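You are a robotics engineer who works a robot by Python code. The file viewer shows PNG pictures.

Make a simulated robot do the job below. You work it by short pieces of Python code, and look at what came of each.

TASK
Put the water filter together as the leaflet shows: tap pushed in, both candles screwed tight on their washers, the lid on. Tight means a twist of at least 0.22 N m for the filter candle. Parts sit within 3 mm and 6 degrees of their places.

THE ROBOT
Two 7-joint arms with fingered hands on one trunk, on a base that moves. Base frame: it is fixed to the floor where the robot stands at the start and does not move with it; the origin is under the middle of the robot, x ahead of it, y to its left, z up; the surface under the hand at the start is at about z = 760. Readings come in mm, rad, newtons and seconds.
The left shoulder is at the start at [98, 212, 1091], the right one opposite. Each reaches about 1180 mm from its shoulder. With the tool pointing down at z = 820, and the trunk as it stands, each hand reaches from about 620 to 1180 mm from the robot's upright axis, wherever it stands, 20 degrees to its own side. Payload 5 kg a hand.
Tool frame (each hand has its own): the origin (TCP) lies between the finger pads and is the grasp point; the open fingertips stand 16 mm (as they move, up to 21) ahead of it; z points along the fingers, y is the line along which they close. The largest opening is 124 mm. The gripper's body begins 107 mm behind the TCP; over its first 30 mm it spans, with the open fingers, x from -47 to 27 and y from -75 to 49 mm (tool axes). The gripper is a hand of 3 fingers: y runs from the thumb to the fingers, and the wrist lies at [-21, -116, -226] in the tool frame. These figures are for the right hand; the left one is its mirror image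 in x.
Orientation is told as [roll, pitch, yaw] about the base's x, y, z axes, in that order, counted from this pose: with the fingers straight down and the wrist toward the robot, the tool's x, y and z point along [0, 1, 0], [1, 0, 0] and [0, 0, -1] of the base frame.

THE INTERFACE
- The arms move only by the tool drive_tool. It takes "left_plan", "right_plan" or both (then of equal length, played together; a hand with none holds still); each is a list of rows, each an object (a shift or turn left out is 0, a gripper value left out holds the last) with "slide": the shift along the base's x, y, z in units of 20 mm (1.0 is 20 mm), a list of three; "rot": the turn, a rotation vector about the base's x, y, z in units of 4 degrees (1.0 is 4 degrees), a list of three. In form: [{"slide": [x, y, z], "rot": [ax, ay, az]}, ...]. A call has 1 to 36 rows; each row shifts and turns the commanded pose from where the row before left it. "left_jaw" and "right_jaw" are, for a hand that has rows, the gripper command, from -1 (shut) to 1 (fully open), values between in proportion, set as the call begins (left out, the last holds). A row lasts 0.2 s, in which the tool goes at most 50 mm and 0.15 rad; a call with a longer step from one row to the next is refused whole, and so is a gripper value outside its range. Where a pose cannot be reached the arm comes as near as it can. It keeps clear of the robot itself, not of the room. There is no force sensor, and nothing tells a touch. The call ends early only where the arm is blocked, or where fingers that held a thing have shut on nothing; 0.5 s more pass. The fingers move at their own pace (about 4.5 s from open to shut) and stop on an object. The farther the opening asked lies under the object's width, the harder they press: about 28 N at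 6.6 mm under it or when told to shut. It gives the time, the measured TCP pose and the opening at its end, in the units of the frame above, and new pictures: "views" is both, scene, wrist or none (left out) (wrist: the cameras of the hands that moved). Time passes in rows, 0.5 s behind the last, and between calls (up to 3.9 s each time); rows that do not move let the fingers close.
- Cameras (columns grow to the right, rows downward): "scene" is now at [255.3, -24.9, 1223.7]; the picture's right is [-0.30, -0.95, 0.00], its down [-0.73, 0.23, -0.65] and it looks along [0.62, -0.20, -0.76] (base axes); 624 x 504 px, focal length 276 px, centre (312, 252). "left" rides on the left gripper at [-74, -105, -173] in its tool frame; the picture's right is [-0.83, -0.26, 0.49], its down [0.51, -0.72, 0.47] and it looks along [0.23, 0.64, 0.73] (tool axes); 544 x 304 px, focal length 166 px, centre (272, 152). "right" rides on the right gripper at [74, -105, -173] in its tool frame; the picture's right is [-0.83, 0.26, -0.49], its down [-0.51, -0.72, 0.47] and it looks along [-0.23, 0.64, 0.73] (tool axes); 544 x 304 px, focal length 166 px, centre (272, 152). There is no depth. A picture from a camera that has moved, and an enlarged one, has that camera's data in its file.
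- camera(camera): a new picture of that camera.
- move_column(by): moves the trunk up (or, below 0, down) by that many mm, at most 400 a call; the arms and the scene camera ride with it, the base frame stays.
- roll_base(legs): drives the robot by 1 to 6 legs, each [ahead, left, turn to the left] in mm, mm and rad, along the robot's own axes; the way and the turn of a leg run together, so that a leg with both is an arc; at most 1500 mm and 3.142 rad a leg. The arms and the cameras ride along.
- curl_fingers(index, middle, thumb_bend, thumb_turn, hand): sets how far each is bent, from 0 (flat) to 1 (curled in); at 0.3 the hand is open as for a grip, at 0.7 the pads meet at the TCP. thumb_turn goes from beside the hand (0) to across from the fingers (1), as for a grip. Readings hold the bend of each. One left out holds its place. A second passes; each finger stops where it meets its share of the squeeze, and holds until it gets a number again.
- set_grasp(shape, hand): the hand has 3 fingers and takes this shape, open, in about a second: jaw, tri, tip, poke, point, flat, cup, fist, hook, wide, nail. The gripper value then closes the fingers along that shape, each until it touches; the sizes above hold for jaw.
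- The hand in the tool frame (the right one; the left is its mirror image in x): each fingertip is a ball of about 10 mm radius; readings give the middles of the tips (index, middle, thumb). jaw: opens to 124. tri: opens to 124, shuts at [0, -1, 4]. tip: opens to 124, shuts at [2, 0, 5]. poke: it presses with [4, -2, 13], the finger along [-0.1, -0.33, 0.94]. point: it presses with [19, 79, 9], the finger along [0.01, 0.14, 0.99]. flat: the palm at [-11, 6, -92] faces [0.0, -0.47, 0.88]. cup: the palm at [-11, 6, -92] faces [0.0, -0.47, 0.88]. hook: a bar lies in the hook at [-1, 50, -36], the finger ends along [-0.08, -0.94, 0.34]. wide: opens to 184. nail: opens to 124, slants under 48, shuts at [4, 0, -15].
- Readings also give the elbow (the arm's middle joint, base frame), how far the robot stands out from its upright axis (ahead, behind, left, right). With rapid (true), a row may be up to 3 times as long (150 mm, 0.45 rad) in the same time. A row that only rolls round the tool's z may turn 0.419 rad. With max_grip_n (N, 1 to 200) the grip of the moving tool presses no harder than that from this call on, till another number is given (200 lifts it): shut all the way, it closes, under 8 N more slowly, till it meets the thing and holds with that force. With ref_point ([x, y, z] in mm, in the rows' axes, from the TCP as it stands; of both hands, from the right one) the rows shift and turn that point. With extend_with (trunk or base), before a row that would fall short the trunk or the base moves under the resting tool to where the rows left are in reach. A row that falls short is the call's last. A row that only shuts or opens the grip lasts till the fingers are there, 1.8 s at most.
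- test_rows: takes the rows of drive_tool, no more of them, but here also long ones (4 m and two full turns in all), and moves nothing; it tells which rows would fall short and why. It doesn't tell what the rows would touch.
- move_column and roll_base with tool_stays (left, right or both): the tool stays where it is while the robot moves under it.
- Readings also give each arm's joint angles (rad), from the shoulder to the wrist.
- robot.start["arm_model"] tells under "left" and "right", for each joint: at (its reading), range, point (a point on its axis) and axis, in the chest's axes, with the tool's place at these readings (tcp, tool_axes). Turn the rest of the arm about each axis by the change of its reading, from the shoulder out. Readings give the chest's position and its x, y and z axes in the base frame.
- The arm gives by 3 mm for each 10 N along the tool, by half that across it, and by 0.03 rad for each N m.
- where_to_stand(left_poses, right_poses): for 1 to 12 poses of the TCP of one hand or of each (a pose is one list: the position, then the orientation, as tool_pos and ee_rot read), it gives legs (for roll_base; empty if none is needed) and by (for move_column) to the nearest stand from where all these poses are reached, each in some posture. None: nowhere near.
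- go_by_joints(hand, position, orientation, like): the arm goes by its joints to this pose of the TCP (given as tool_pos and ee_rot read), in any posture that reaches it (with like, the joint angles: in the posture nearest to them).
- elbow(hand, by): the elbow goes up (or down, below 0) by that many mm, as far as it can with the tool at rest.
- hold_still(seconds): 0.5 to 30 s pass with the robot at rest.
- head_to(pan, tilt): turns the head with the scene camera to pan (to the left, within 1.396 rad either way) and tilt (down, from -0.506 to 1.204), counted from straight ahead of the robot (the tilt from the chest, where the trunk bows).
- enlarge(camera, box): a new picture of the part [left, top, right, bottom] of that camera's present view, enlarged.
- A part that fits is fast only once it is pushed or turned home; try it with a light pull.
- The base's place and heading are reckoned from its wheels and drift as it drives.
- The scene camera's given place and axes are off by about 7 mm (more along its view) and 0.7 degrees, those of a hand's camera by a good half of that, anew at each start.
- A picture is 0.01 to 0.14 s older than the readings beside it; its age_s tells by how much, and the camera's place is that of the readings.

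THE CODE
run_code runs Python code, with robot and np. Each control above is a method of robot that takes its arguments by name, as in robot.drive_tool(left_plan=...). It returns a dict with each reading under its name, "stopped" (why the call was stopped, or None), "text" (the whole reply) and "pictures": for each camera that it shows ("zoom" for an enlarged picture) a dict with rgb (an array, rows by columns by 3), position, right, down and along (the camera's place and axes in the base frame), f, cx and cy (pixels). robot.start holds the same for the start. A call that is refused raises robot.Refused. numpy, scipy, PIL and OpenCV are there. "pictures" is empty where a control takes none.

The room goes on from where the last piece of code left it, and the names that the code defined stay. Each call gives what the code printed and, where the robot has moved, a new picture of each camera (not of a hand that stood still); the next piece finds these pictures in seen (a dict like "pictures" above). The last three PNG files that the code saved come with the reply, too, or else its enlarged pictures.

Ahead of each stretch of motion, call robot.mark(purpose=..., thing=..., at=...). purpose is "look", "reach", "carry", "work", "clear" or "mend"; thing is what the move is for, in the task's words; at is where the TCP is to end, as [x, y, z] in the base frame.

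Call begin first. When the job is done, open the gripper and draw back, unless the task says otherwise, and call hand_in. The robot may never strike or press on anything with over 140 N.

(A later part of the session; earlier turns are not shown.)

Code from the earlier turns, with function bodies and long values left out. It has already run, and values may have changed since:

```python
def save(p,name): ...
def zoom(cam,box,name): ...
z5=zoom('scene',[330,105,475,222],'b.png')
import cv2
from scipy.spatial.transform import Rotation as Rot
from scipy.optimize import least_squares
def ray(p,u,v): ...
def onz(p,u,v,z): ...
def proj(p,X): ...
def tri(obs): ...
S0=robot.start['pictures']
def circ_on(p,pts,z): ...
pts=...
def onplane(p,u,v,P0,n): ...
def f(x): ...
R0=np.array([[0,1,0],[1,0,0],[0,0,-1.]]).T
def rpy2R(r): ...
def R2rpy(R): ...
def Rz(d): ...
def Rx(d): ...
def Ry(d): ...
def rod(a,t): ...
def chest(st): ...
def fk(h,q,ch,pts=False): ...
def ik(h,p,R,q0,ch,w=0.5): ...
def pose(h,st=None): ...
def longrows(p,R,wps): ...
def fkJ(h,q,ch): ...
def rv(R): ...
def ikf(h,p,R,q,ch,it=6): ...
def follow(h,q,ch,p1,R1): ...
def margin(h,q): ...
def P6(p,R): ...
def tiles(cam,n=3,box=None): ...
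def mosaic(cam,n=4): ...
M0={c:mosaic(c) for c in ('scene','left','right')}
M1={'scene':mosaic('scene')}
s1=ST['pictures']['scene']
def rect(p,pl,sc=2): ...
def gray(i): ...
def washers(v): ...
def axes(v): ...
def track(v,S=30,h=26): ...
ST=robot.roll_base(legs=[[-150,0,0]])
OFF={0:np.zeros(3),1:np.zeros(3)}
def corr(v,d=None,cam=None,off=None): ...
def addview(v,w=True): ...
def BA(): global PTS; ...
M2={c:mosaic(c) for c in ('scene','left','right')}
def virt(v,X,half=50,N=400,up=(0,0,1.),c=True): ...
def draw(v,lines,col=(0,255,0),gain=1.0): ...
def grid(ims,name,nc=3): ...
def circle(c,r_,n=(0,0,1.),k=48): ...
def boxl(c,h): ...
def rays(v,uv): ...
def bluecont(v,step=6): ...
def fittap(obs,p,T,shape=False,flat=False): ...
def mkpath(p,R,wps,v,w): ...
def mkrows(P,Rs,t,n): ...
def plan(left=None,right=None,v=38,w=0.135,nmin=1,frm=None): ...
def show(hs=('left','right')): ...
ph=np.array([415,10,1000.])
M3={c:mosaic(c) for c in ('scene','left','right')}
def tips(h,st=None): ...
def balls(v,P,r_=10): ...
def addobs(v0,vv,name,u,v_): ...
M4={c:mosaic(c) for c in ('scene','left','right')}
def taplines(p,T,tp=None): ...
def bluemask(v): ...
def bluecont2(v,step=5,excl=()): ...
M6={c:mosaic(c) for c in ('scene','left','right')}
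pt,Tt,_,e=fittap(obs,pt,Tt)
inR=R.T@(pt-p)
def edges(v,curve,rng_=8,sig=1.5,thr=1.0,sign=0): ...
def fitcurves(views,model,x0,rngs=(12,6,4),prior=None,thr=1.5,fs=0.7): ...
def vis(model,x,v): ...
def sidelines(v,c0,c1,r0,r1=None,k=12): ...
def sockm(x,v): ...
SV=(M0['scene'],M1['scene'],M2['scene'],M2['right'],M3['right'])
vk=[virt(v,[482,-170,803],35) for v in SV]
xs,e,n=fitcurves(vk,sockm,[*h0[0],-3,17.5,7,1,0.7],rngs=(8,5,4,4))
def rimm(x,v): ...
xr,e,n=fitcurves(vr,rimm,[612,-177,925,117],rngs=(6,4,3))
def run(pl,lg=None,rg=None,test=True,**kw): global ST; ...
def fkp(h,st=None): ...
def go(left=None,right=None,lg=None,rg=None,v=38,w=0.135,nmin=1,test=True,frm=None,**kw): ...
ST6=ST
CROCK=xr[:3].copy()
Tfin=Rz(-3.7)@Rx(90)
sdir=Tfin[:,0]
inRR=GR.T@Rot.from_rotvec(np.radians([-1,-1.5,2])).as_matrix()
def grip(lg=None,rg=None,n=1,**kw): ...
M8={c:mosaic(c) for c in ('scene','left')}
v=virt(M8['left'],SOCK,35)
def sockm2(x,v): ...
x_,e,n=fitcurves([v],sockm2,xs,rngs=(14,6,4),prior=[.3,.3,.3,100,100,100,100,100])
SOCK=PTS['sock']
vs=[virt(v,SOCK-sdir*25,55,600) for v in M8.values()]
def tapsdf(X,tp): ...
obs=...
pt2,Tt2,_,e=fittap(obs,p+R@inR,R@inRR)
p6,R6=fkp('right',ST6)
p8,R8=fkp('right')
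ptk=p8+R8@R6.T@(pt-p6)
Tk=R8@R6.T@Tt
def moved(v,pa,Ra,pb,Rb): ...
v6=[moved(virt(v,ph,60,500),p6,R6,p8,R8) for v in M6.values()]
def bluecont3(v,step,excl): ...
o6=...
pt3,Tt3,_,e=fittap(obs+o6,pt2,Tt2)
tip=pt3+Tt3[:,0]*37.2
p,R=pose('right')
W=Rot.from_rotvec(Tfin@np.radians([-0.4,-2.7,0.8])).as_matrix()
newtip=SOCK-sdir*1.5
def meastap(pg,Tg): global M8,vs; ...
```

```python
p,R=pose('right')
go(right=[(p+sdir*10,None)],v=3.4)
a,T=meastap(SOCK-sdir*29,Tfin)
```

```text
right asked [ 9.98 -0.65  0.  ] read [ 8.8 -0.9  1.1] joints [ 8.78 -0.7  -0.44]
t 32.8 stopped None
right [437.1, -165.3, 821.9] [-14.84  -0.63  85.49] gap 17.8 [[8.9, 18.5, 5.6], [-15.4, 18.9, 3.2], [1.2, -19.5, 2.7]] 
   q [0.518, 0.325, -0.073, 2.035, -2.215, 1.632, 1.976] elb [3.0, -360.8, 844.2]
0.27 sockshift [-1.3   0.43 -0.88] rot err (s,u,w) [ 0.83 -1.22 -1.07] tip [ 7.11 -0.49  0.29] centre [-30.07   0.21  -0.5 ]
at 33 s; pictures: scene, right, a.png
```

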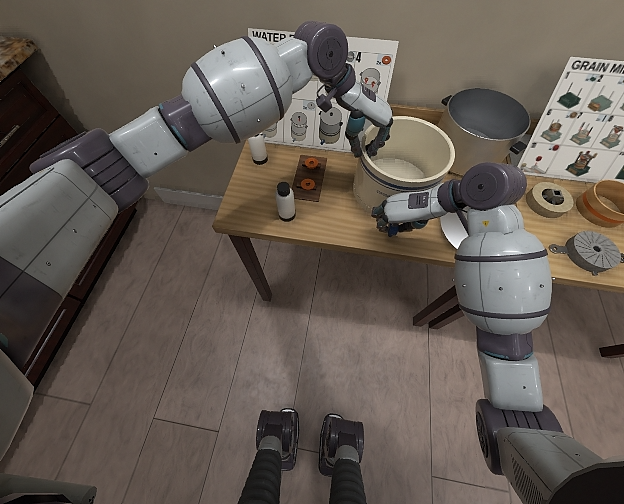

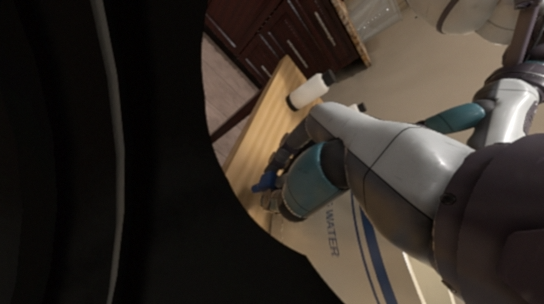

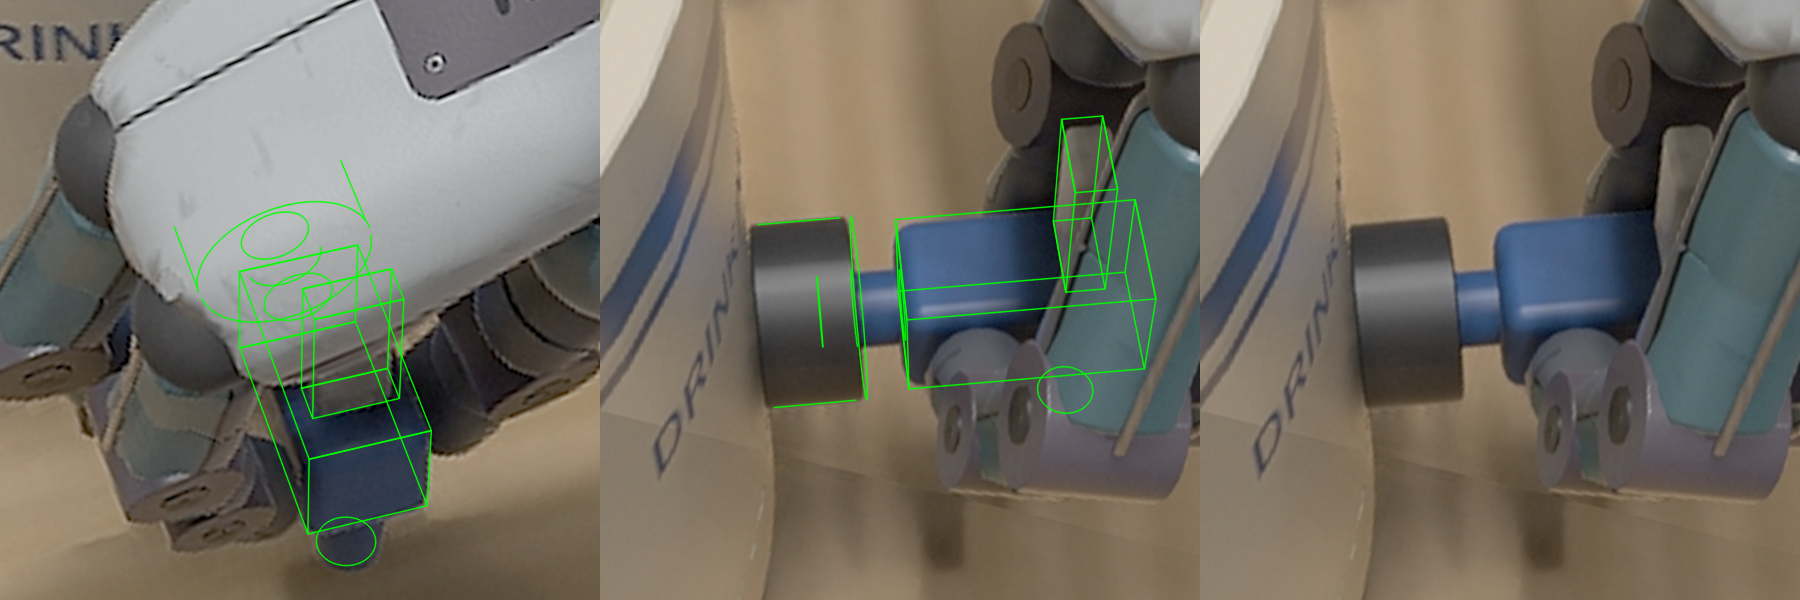

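```python
p,R=pose('right')
go(right=[(p+sdir*12,None)],v=3)
show()
a,T=meastap(SOCK-sdir*22.5,Tfin)
```

```text
right asked [11.97 -0.77  0.  ] read [ 8.5  0.7 -1.4] joints [ 8.12 -0.35  0.64]
t 34.0 stopped None
right [445.6, -164.6, 820.5] [-14.78  -0.52  85.54] gap 17.8 [[8.9, 18.5, 5.6], [-15.4, 18.9, 3.2], [1.2, -19.5, 2.7]] 
   q [0.539, 0.325, -0.079, 2.011, -2.211, 1.634, 1.97] elb [13.8, -362.1, 845.0]
t 34.0 stopped None
left [587.4, -68.4, 919.7] [ -0.11   0.23 -80.1 ] gap 4.6 [[-8.1, 9.3, 5.2], [15.0, 12.5, 4.2], [-0.1, -12.6, 2.7]] 
   q [1.45, 0.433, -1.122, 1.524, 1.388, -1.169, -0.492] elb [307.3, 382.6, 1086.5]
right [445.6, -164.6, 820.5] [-14.78  -0.52  85.54] gap 17.8 [[8.9, 18.5, 5.6], [-15.4, 18.9, 3.2], [1.2, -19.5, 2.7]] 
   q [0.539, 0.325, -0.079, 2.011, -2.211, 1.634, 1.97] elb [13.8, -362.1, 845.0]
0.28 sockshift [-1.33  0.28 -1.13] rot err (s,u,w) [-0.34 -0.1   1.23] tip [13.04  1.84 -0.6 ] centre [-24.15   1.04  -0.66]
at 34 s; pictures: scene, right, a.png
```

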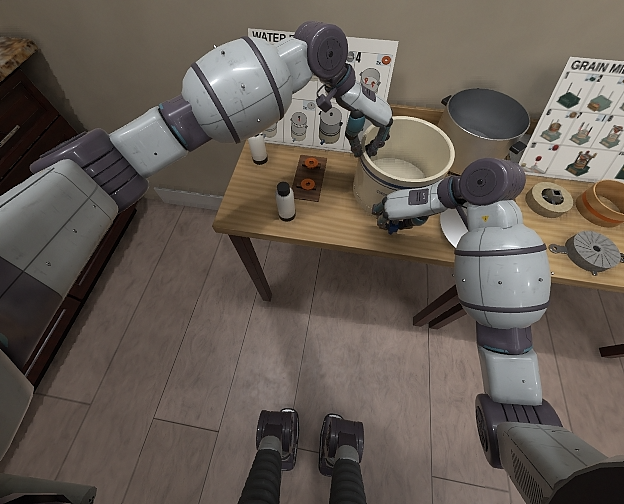

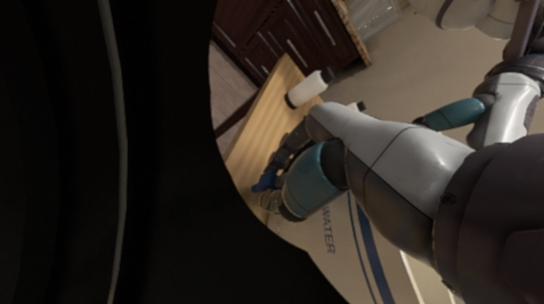

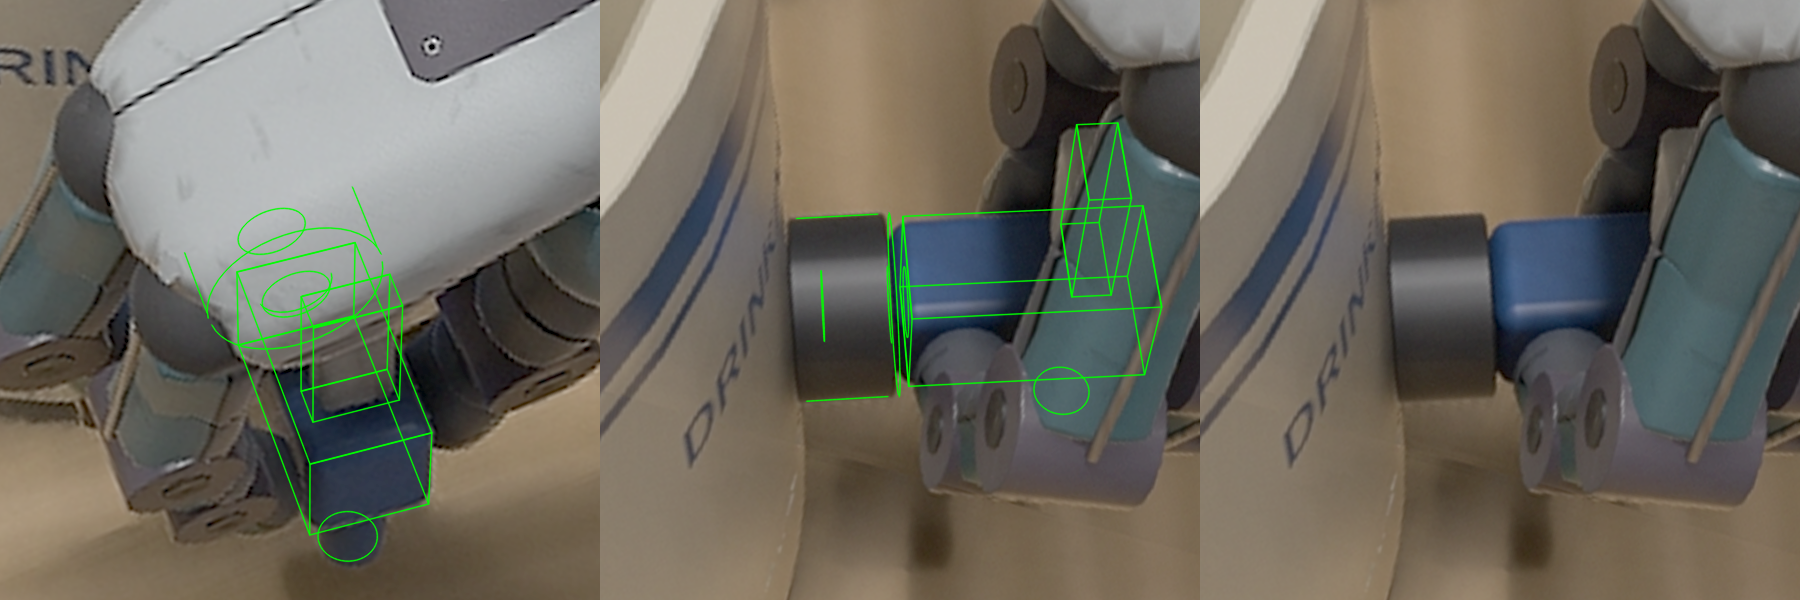

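```python
before=vs[1]
p,R=pose('right')
pl=plan(right=[(p-sdir*9,None)],v=3);pl['right_plan']=[{}]*2+pl['right_plan']
run(pl,rg=0,max_grip_n=4)
a,T=meastap(SOCK-sdir*22.5,Tfin)
grid([draw(v,[],gain=1.8) for v in (before,vs[1],vs[0])],'a.png')
```

```text
right asked [-8.98  0.58  0.  ] read [-3.8 -1.4  0.1] joints [-3.26  0.52 -0.27]
t 35.7 stopped None
right [441.8, -166.0, 820.6] [-14.95  -0.74  85.37] gap 17.6 [[7.7, 18.8, 5.7], [-15.3, 19.9, 4.7], [-2.2, -22.1, 3.4]] 
   q [0.525, 0.326, -0.075, 2.026, -2.213, 1.627, 1.974] elb [5.2, -361.8, 842.4]
0.55 sockshift [-1.38  0.29 -1.08] rot err (s,u,w) [-3.23  6.35  5.43] tip [12.01  5.24 -4.39] centre [-24.8    1.84  -0.19]
at 36 s; pictures: scene, right, a.png
```

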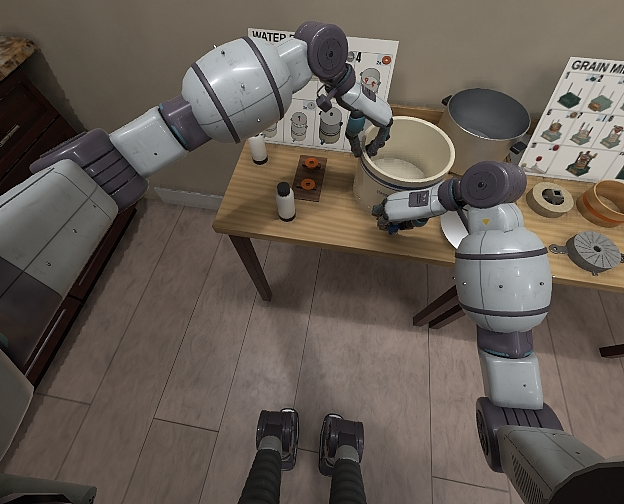

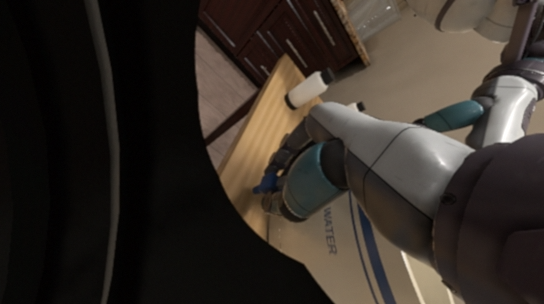

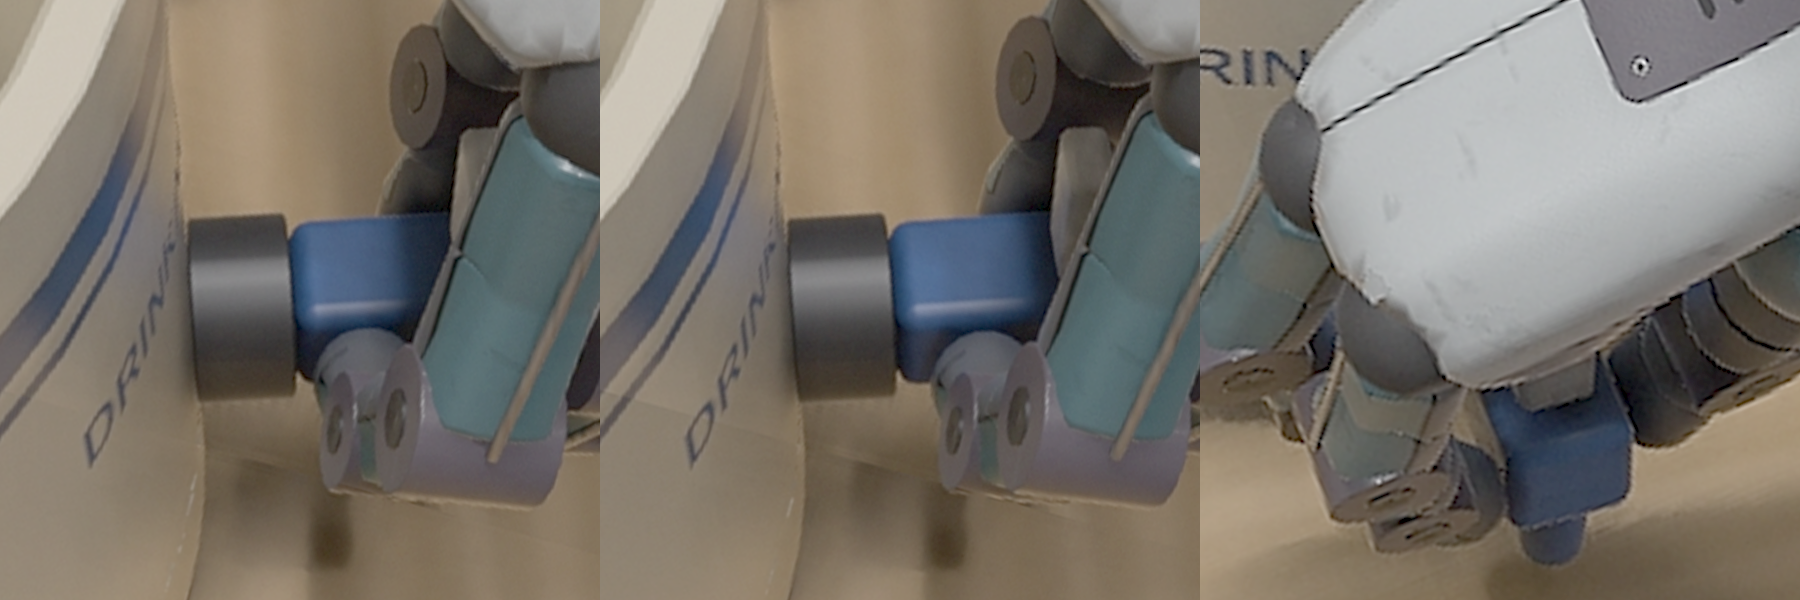

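```python
PV=(M0['scene'],M1['scene'],M3['scene'],M0['right'],M2['right'],M4['left'])
vp=[virt(v,[795,-425,850],175,600) for v in PV]
def potm(x,v): return [(circle(x[:3],x[3],k=120),True)]
best=[]
for z in (895,900,905,910,915):
    c,r_,_=circ_on(corr(dict(z5,cam='scene',stand=0)),pts,z)
    best.append(fitcurves(vp,potm,[*c,z,r_],rngs=(5,3,2)));print(best[-1])
xp=min(best,key=lambda b:b[1])[0]
grid([draw(v,vis(potm,xp,v),gain=1.4) for v in vp],'a.png')
```

```text
(array([ 801.43, -426.64,  904.43,  113.3 ]), 0.4, 536)
(array([ 796.19, -423.01,  907.45,  112.  ]), 0.39, 599)
(array([ 793.61, -421.41,  909.05,  111.48]), 0.35, 620)
(array([ 789.25, -416.86,  912.18,  109.64]), 0.45, 617)
(array([ 787.44, -415.29,  913.18,  109.59]), 0.45, 624)
at 36 s; pictures: a.png
```

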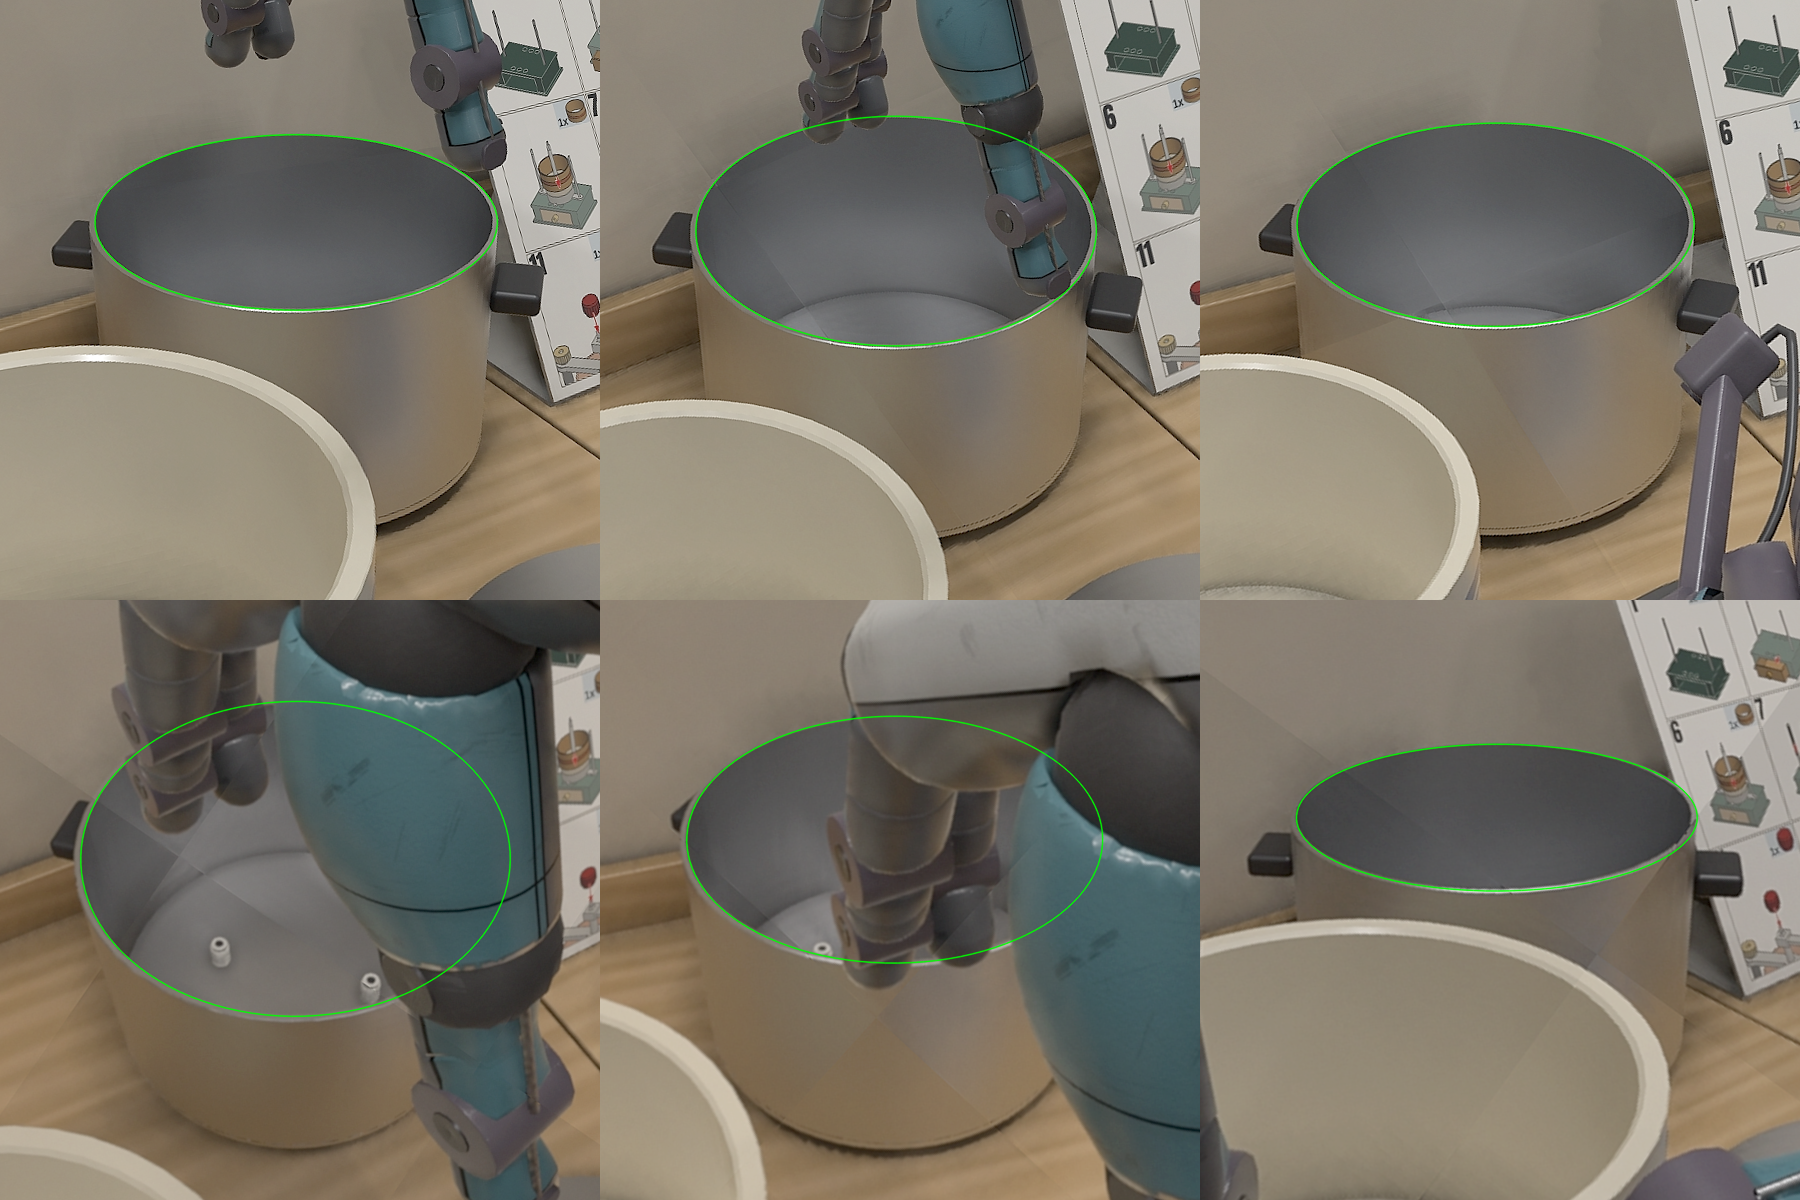

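```python
def potm2(x,v):
    c=x[:3];o=circle(c,x[3],k=120);far=((o-c)@(v['position']-c))<x[3]**2
    i=circle(c,x[4],k=120);t=((i-c)@(v['position']-c))/np.linalg.norm((v['position']-c)[:2])/x[4]
    b=circle([x[0],x[1],x[5]],x[3],k=120)
    return [(i,np.abs(t)<0.8),(b,~far)]+sidelines(v,c-[0,0,55],c-[0,0,125],x[3],k=25)
xp2,e,n=fitcurves(vp,potm2,[*xp[:3],113.5,110.5,770],rngs=(5,3,2));print(xp2,e,n)
def rbox(X,h,r_=3):
    q=np.abs(X)-(np.array(h)-r_);return np.linalg.norm(np.maximum(q,0),axis=-1)+np.minimum(q.max(-1),0)-r_
def handles(c,yaw,hp):
    return [c*[1,1,1]+(boxl([sg*(hp[0]+112)/2,0,hp[1]],[(hp[0]-112)/2,hp[2],hp[3]]))@Rz(yaw).T for sg in (1,-1)]
def darkpts(v,c,yaw,hp,thr=52):
    g=cv2.GaussianBlur(v['rgb'].max(2),(0,0),.7);out=[]
    for sg,L in zip((1,-1),handles(c,yaw,hp)):
        q=proj(v,L);m=np.zeros(g.shape,np.uint8);cv2.fillConvexPoly(m,cv2.convexHull(q.astype(np.int32)),1);m=cv2.dilate(m,np.ones((21,21)))
        cs,_=cv2.findContours(((g<thr)&(m>0)).astype(np.uint8),cv2.RETR_EXTERNAL,cv2.CHAIN_APPROX_NONE)
        if cs:
            P=max(cs,key=cv2.contourArea).reshape(-1,2)[::2]+.5;d=rays(v,P);o=v['position']-c
            dist=np.abs(o[0]*d[:,1]-o[1]*d[:,0])/np.hypot(d[:,0],d[:,1])
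            out.append((sg,v['position'],d[dist>118]))
    return out
def fithandles(D,c,yaw,hp,free=True):
    ts=np.arange(-40,40,.5);XX=[]
    for sg,o,d in D:
        if len(d): XX.append(o+d[:,None]*((d@(c+Rz(yaw)@[sg*126,0,hp[1]]-o))[:,None]+ts)[...,None])
    XX=np.vstack(XX)
    def f(x):
        X=(XX-c-[x[5],x[6],0])@Rz(x[0]);X=X-[0,0,x[2]]
        return np.r_[rbox(X,[x[1],x[3],x[4]]).min(1),0.5*x[5:],(x[1:5]-hp)*(0.01 if free else 100)]
    s=least_squares(f,[yaw,*hp,0,0],loss='soft_l1',f_scale=.5);return s.x,np.median(np.abs(s.fun))
HP=np.array([139,-36,18,7.])
D=sum([darkpts(vp[i],xp2[:3],41,HP) for i in (0,1,5)],[])+darkpts(vp[2],xp2[:3],41,HP)[:1]+darkpts(vp[3],xp2[:3],41,HP)[:1]
xh,e=fithandles(D,xp2[:3],41,HP);print(xh,e);HP=xh[1:5]
grid([draw(v,vis(potm2,xp2,v)+handles(xp2[:3],xh[0],HP),gain=1.4) for v in vp],'a.png')
s1_=tri([(vp[3],219,342),(vp[4],222,348)]);print('stud',s1_,[ (onz(vp[3],219,342,z),onz(vp[3],371,379,z)) for z in (785,790,795)])
print('mill leaflet',onz(vp[0],556,402,762),tri([(corr(dict(S0['scene'],cam='scene',stand=0)),598,53),(corr(dict(s1,cam='scene',stand=0)),700,100)])[0]*0,tri([(vp[1],452,20),(vp[2],452,20)])[0]*0)
for base,up in (([0,-150],0),([0,-150],80),([-40,-180],60)):
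    ch=(np.array([base[0]+43-0.35*up,base[1],1297.7+up]),Ry(22.3-0.09*up));print('base',base,up)
    for h,az in (('left',72),('right',243)):
        q=ST[h+'_joint angles'];pp=xp2[:3]+Rz(az)@[112,0,-8]
        q,e,tr,P=follow(h,q,ch,pp,Rz(az+180)@R0);print(' ',h,'pick',q,round(e,1),P[3])
        q,e,tr,P=follow(h,q,ch,pp+[0,0,200],Rz(az+180)@R0);print(' ',h,'lift',q,round(e,1),P[3])
        q,e,tr,P=follow(h,q,ch,CROCK+Rz(az+45)@[112,0,160],Rz(az+225)@R0);print(' ',h,'place',q,round(e,1),P[3])
```

```text
[ 793.29 -419.4   909.95  113.    109.86  771.39] 0.25 697
[ 41.05 139.85 -36.75  21.15   6.14   2.66  -2.19] 0.5271156529650187
stud (array([ 833.78, -387.21,  791.41]), [0.3, 0.3]) [(array([ 838.23, -389.35,  785.  ]), array([ 761.07, -456.89,  785.  ])), (array([ 834.8 , -387.89,  790.  ]), array([ 758.5 , -454.66,  790.  ])), (array([ 831.36, -386.44,  795.  ]), array([ 755.94, -452.44,  795.  ]))]
mill leaflet [ 718.98 -570.09  762.  ] [ 0. -0.  0.] [ 0. -0.  0.]
base [0, -150] 0
  left pick [ 1.61  0.02 -1.14  0.76  1.65 -1.38 -1.28] 0.3 [ 516.37   37.76 1139.48]
  left lift [ 1.81  0.04 -1.08  0.86  1.71 -1.54 -1.1 ] 0.1 [ 537.76   50.7  1233.32]
  left place [ 1.54  0.92 -1.02  2.25  1.41 -1.25  0.15] 0.3 [ 357.36  422.58 1178.75]
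  right pick [ 0.93  0.45  0.09  1.51 -2.14  1.79  2.15] 0.0 [ 312.69 -570.85  938.9 ]
  right lift [ 1.19  0.54  0.01  1.57 -1.98  1.97  2.4 ] 0.0 [ 380.68 -608.84 1030.82]
  right place [ 1.25  0.48 -0.42  1.77 -1.56  1.97  2.28] 0.0 [ 409.52 -570.36 1034.11]
base [0, -150] 80
  left pick [ 1.52 -0.23 -1.13  0.15  1.69 -1.35 -1.66] 1.6 [ 474.68  -81.   1246.51]
  left lift [ 1.75 -0.31  0.08  0.06  0.54 -1.61 -1.58] 22.1 [ 491.99  -82.11 1368.84]
  left place [ 0.67  1.88  1.61  0.06 -0.61 -0.8  -1.36] 1604.3 [ -36.56  507.3  1535.56]
  right pick [ 0.8   0.41  0.05  1.34 -2.19  1.65  2.02] 0.1 [ 287.36 -556.09 1014.21]
  right lift [ 1.    0.45  0.06  1.48 -2.12  1.92  2.25] 0.0 [ 347.65 -574.03 1077.66]
  right place [ 1.02  0.41 -0.38  1.68 -1.73  1.97  2.12] 0.0 [ 362.2  -542.24 1072.35]
base [-40, -180] 60
  left pick [ 1.6  -0.23 -1.12  0.07  1.7  -1.4  -1.72] 21.6 [ 447.1  -109.09 1244.82]
  left lift [ 1.81 -0.25 -0.7   0.06  1.34 -1.6  -1.59] 7.0 [ 460.22 -107.57 1355.22]
  left place [ 2.06 -0.18 -2.3   0.06  2.6  -1.68 -2.57] 664.1 [ 463.03  -79.72 1418.22]
  right pick [ 0.91  0.38  0.01  1.28 -2.22  1.65  2.05] 0.1 [ 286.68 -568.42 1009.22]
  right lift [ 1.11  0.41  0.02  1.41 -2.17  1.91  2.26] 0.0 [ 346.07 -582.22 1078.19]
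  right place [ 1.14  0.35 -0.41  1.58 -1.76  1.97  2.11] 0.0 [ 361.56 -542.7  1073.53]
at 36 s; pictures: a.png
```

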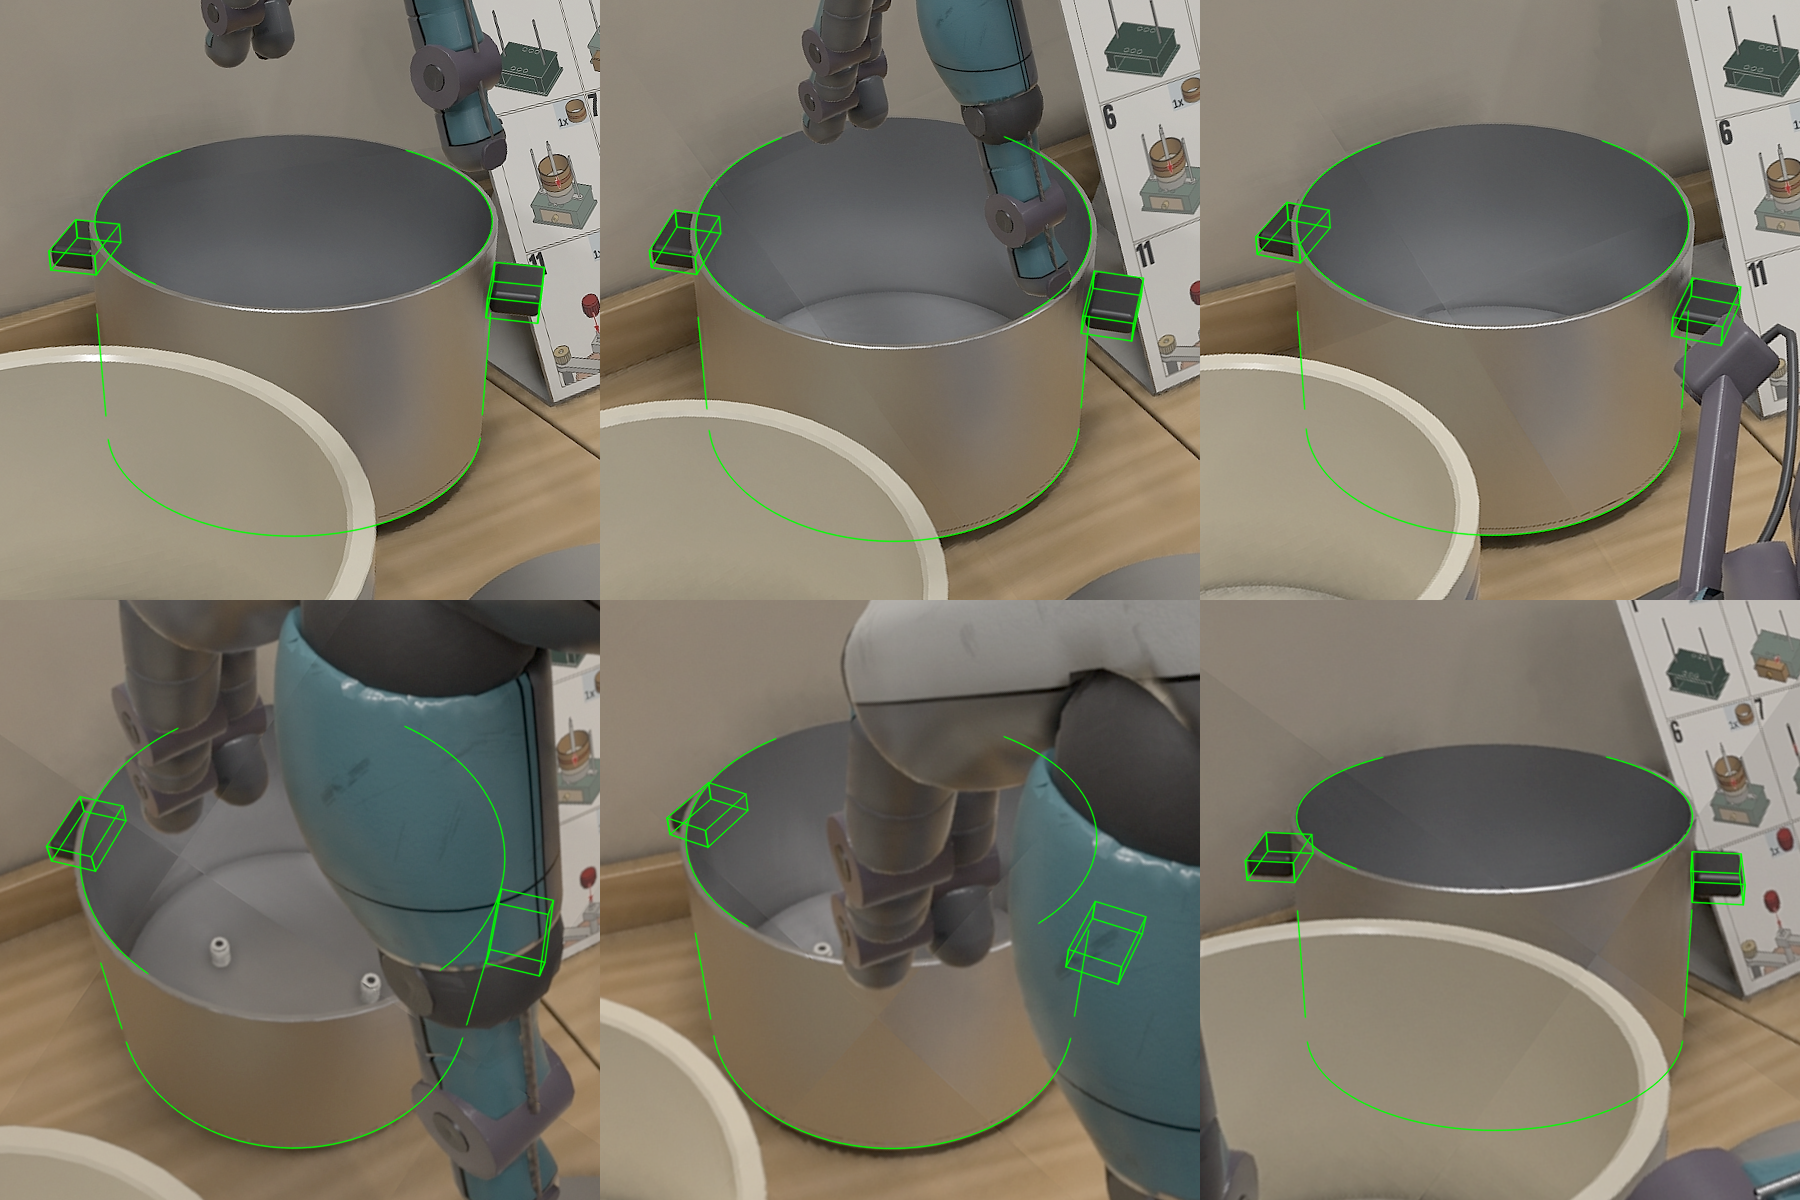

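```python
p,R=pose('right');pl_,Rl=pose('left')
robot.mark(purpose='clear',thing='tap',at=[470,-300,1000])
A=plan(right=[(p-R[:,2]*62,None),([420,-185,975],Rz(-5)@R),([470,-290,1000],Rz(70)@R0)],v=30)
B=plan(left=[(pl_+[0,0,45],None),(pl_+[30,-40,70],Rz(-95)@R0)],v=20)
run({'right_plan':[{}]*3+A['right_plan'],'left_plan':[{}]*3+B['left_plan']},lg=34,rg=40,max_grip_n=200)
robot.mark(purpose='reach',thing='upper pot',at=[742,-519,902])
ST=robot.roll_base(legs=[[165,-160,0]]);show();print(ST['robot x, y, heading'],ST['chest position'])
ST=robot.head_to(pan=0.0,tilt=0.9)
STAND=2;OFF[2]=np.zeros(3)
M9={c:mosaic(c) for c in ('scene','left','right')};ST9=ST
for v in M9.values(): addview(v)
BA()
vs=[virt(M9['scene'],SOCK-sdir*20,55,500)]
grid([draw(vs[0],taplines(PTS['sock']-sdir*22,Tfin),gain=1.6),draw(vs[0],[],gain=1.6)],'a.png')
```

```text
left asked [ 30. -40.  70.] read [ 29.4 -38.2  70.4] joints [ 29.95 -38.85  69.07]
right asked [  28.2 -124.   179.4] read [  28.  -121.6  179.8] joints [  27.82 -123.74  178.23]
t 40.0 stopped None
right [469.8, -287.6, 1000.4] [ 0.    0.17 69.84] gap 38.1 [[7.6, 29.7, 5.5], [-15.5, 30.0, 4.5], [-1.1, -31.0, 3.7]] 
   q [0.845, 0.707, -0.096, 1.946, -1.782, 1.731, 2.508] elb [102.2, -517.2, 975.2]
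left [617.0, -106.5, 990.0] [  0.    -0.06 -95.05] gap 34.9 [[-7.9, 26.1, 4.5], [15.3, 27.0, 5.4], [0.3, -28.5, 2.9]] 
   q [1.583, 0.297, -1.105, 1.318, 1.569, -1.325, -0.782] elb [348.4, 318.8, 1131.2]
t 42.5 stopped None
left [781.5, -263.4, 989.0] [  0.    -0.06 -95.05] gap 34.9 [[-7.9, 26.1, 4.5], [15.3, 27.0, 5.4], [0.3, -28.5, 2.9]] 
   q [1.583, 0.297, -1.105, 1.318, 1.569, -1.325, -0.782] elb [509.9, 165.9, 1129.9]
right [633.3, -446.3, 1001.3] [-0.11  0.17 69.96] gap 38.1 [[7.6, 29.7, 5.5], [-15.5, 30.0, 4.5], [-1.1, -31.0, 3.7]] 
   q [0.845, 0.707, -0.096, 1.948, -1.784, 1.731, 2.506] elb [266.3, -681.2, 975.8]
[15.6, -160.7, 0.004] [53.8, -159.2, 1297.5]
scene 46 ['w1', 'w2']
left 0 []
right 46 []
scene [ 3.96 -2.67 -2.56] [ 0.27 -0.22 -0.14] sd [0.86 0.93 1.3 ]
left [ 1.03 -2.42  5.87] [ 0.14 -0.18  0.23] sd [0.65 0.71 0.87]
right [-0.26 -0.33 -3.29] [-0.09  0.05  0.12] sd [0.61 0.55 0.91]
off {0: array([-1.38,  0.2 , -0.07]), 1: array([-2.93,  0.73, -0.02]), 2: array([0., 0., 0.])}
view devs [0.7 0.2 0.6 1.4 1.  1.5 0.7 0.1 1.4 0.9 0.2 1.2 0.2 2.3 0.2 0.  0.7] rms [0.11 0.08 0.13 0.12 0.11 0.15 0.12 0.11 0.21 0.14 0.1  0.15 0.12 0.17 0.09 0.   0.16]
sock [ 470.98 -167.53  818.57] [0.98 1.03 0.88]
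tap0 [501.87 221.6  773.2 ] [1.28 1.24 0.96]
w1 [587.51  76.86 779.65] [1.1  1.15 0.91]
w2 [675.86  75.08 779.8 ] [1.11 1.19 0.92]
at 44 s; pictures: scene, right, left, a.png
```

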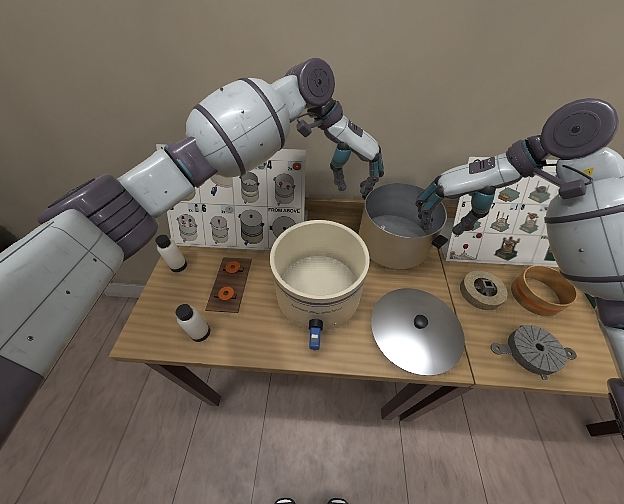

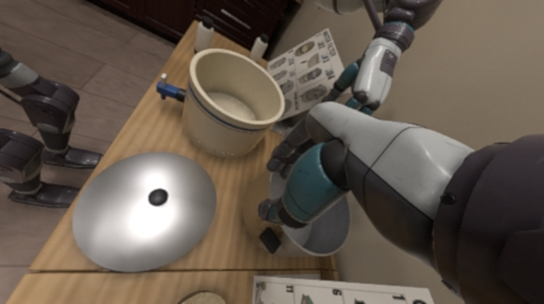

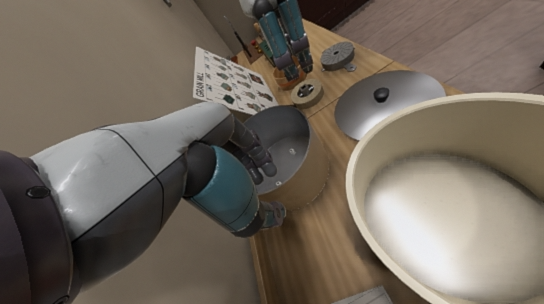

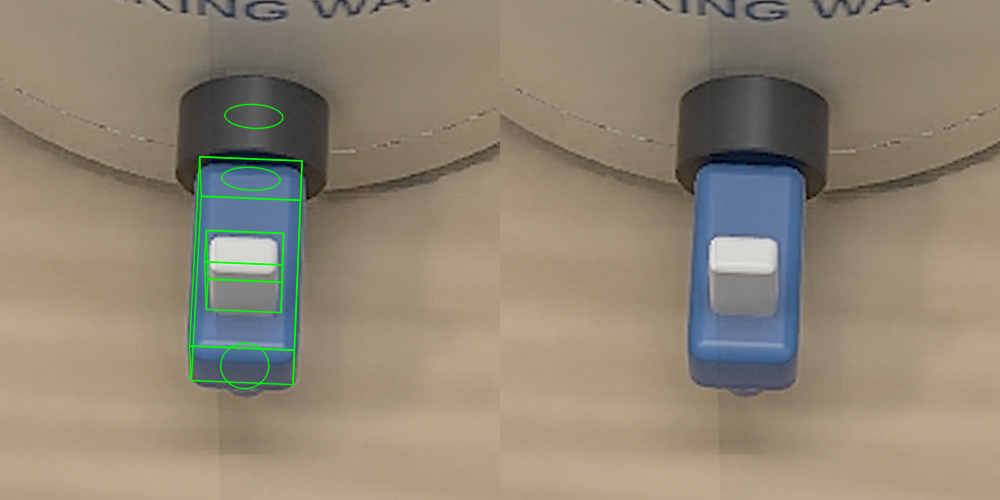

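```python
sh=np.r_[OFF[1][:2],0];SOCK=PTS['sock'];xs[:3]=SOCK
vp=[virt(v,[795,-425,850],175,600) for v in list(M9.values())+list(PV)]
xp3,e,n=fitcurves(vp,potm2,xp2+np.r_[sh,0,0,0],rngs=(5,3,2));print('pot',xp3,e,n)
for v in vp[:3]: print(fitcurves([v],potm2,xp3,rngs=(4,3,2),prior=[.01,.01,100,100,100,100]))
vr=[virt(v,[605,-177,880],160,600) for v in list(M9.values())+list(SV)]
xr3,e,n=fitcurves(vr,rimm,xr+np.r_[sh,0],rngs=(5,3,2));print('crock',xr3,e,n)
for v in vr[:3]: print(fitcurves([v],rimm,xr3,rngs=(4,3,2),prior=[.01,.01,100,100]))
grid([draw(v,vis(potm2,xp3,v)+handles(xp3[:3],41.1,HP),gain=1.4) for v in vp[:3]],'a.png')
v=virt(M9['right'],SOCK-sdir*15,50,600);v2=virt(M9['left'],[793,-420,785],75,600);v3=virt(M9['left'],[712,-177,928],25,600)
grid([draw(v,taplines(SOCK-sdir*22,Tfin)+vis(sockm,xs,v),gain=1.6),draw(v2,[],gain=1.6),draw(v3,[circle(xr3[:3],r_,k=200) for r_ in (116,110,105)],gain=1.2)],'b.png')
```

```text
pot [ 789.91 -418.6   910.11  112.96  109.83  771.76] 0.25 1089
(array([ 789.91, -418.78,  910.11,  112.96,  109.83,  771.76]), 0.03, 159)
(array([ 789.3 , -417.69,  910.11,  112.96,  109.83,  771.76]), 0.29, 124)
(array([ 790.2 , -418.63,  910.11,  112.96,  109.83,  771.76]), 0.22, 129)
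crock [ 604.9  -176.1   929.71  115.96] 0.26 1303
(array([ 604.81, -176.19,  929.71,  115.96]), 0.25, 181)
(array([ 604.69, -174.52,  929.71,  115.96]), 0.62, 128)
(array([ 605.09, -175.94,  929.71,  116.19]), 0.24, 182)
at 44 s; pictures: a.png, b.png
```

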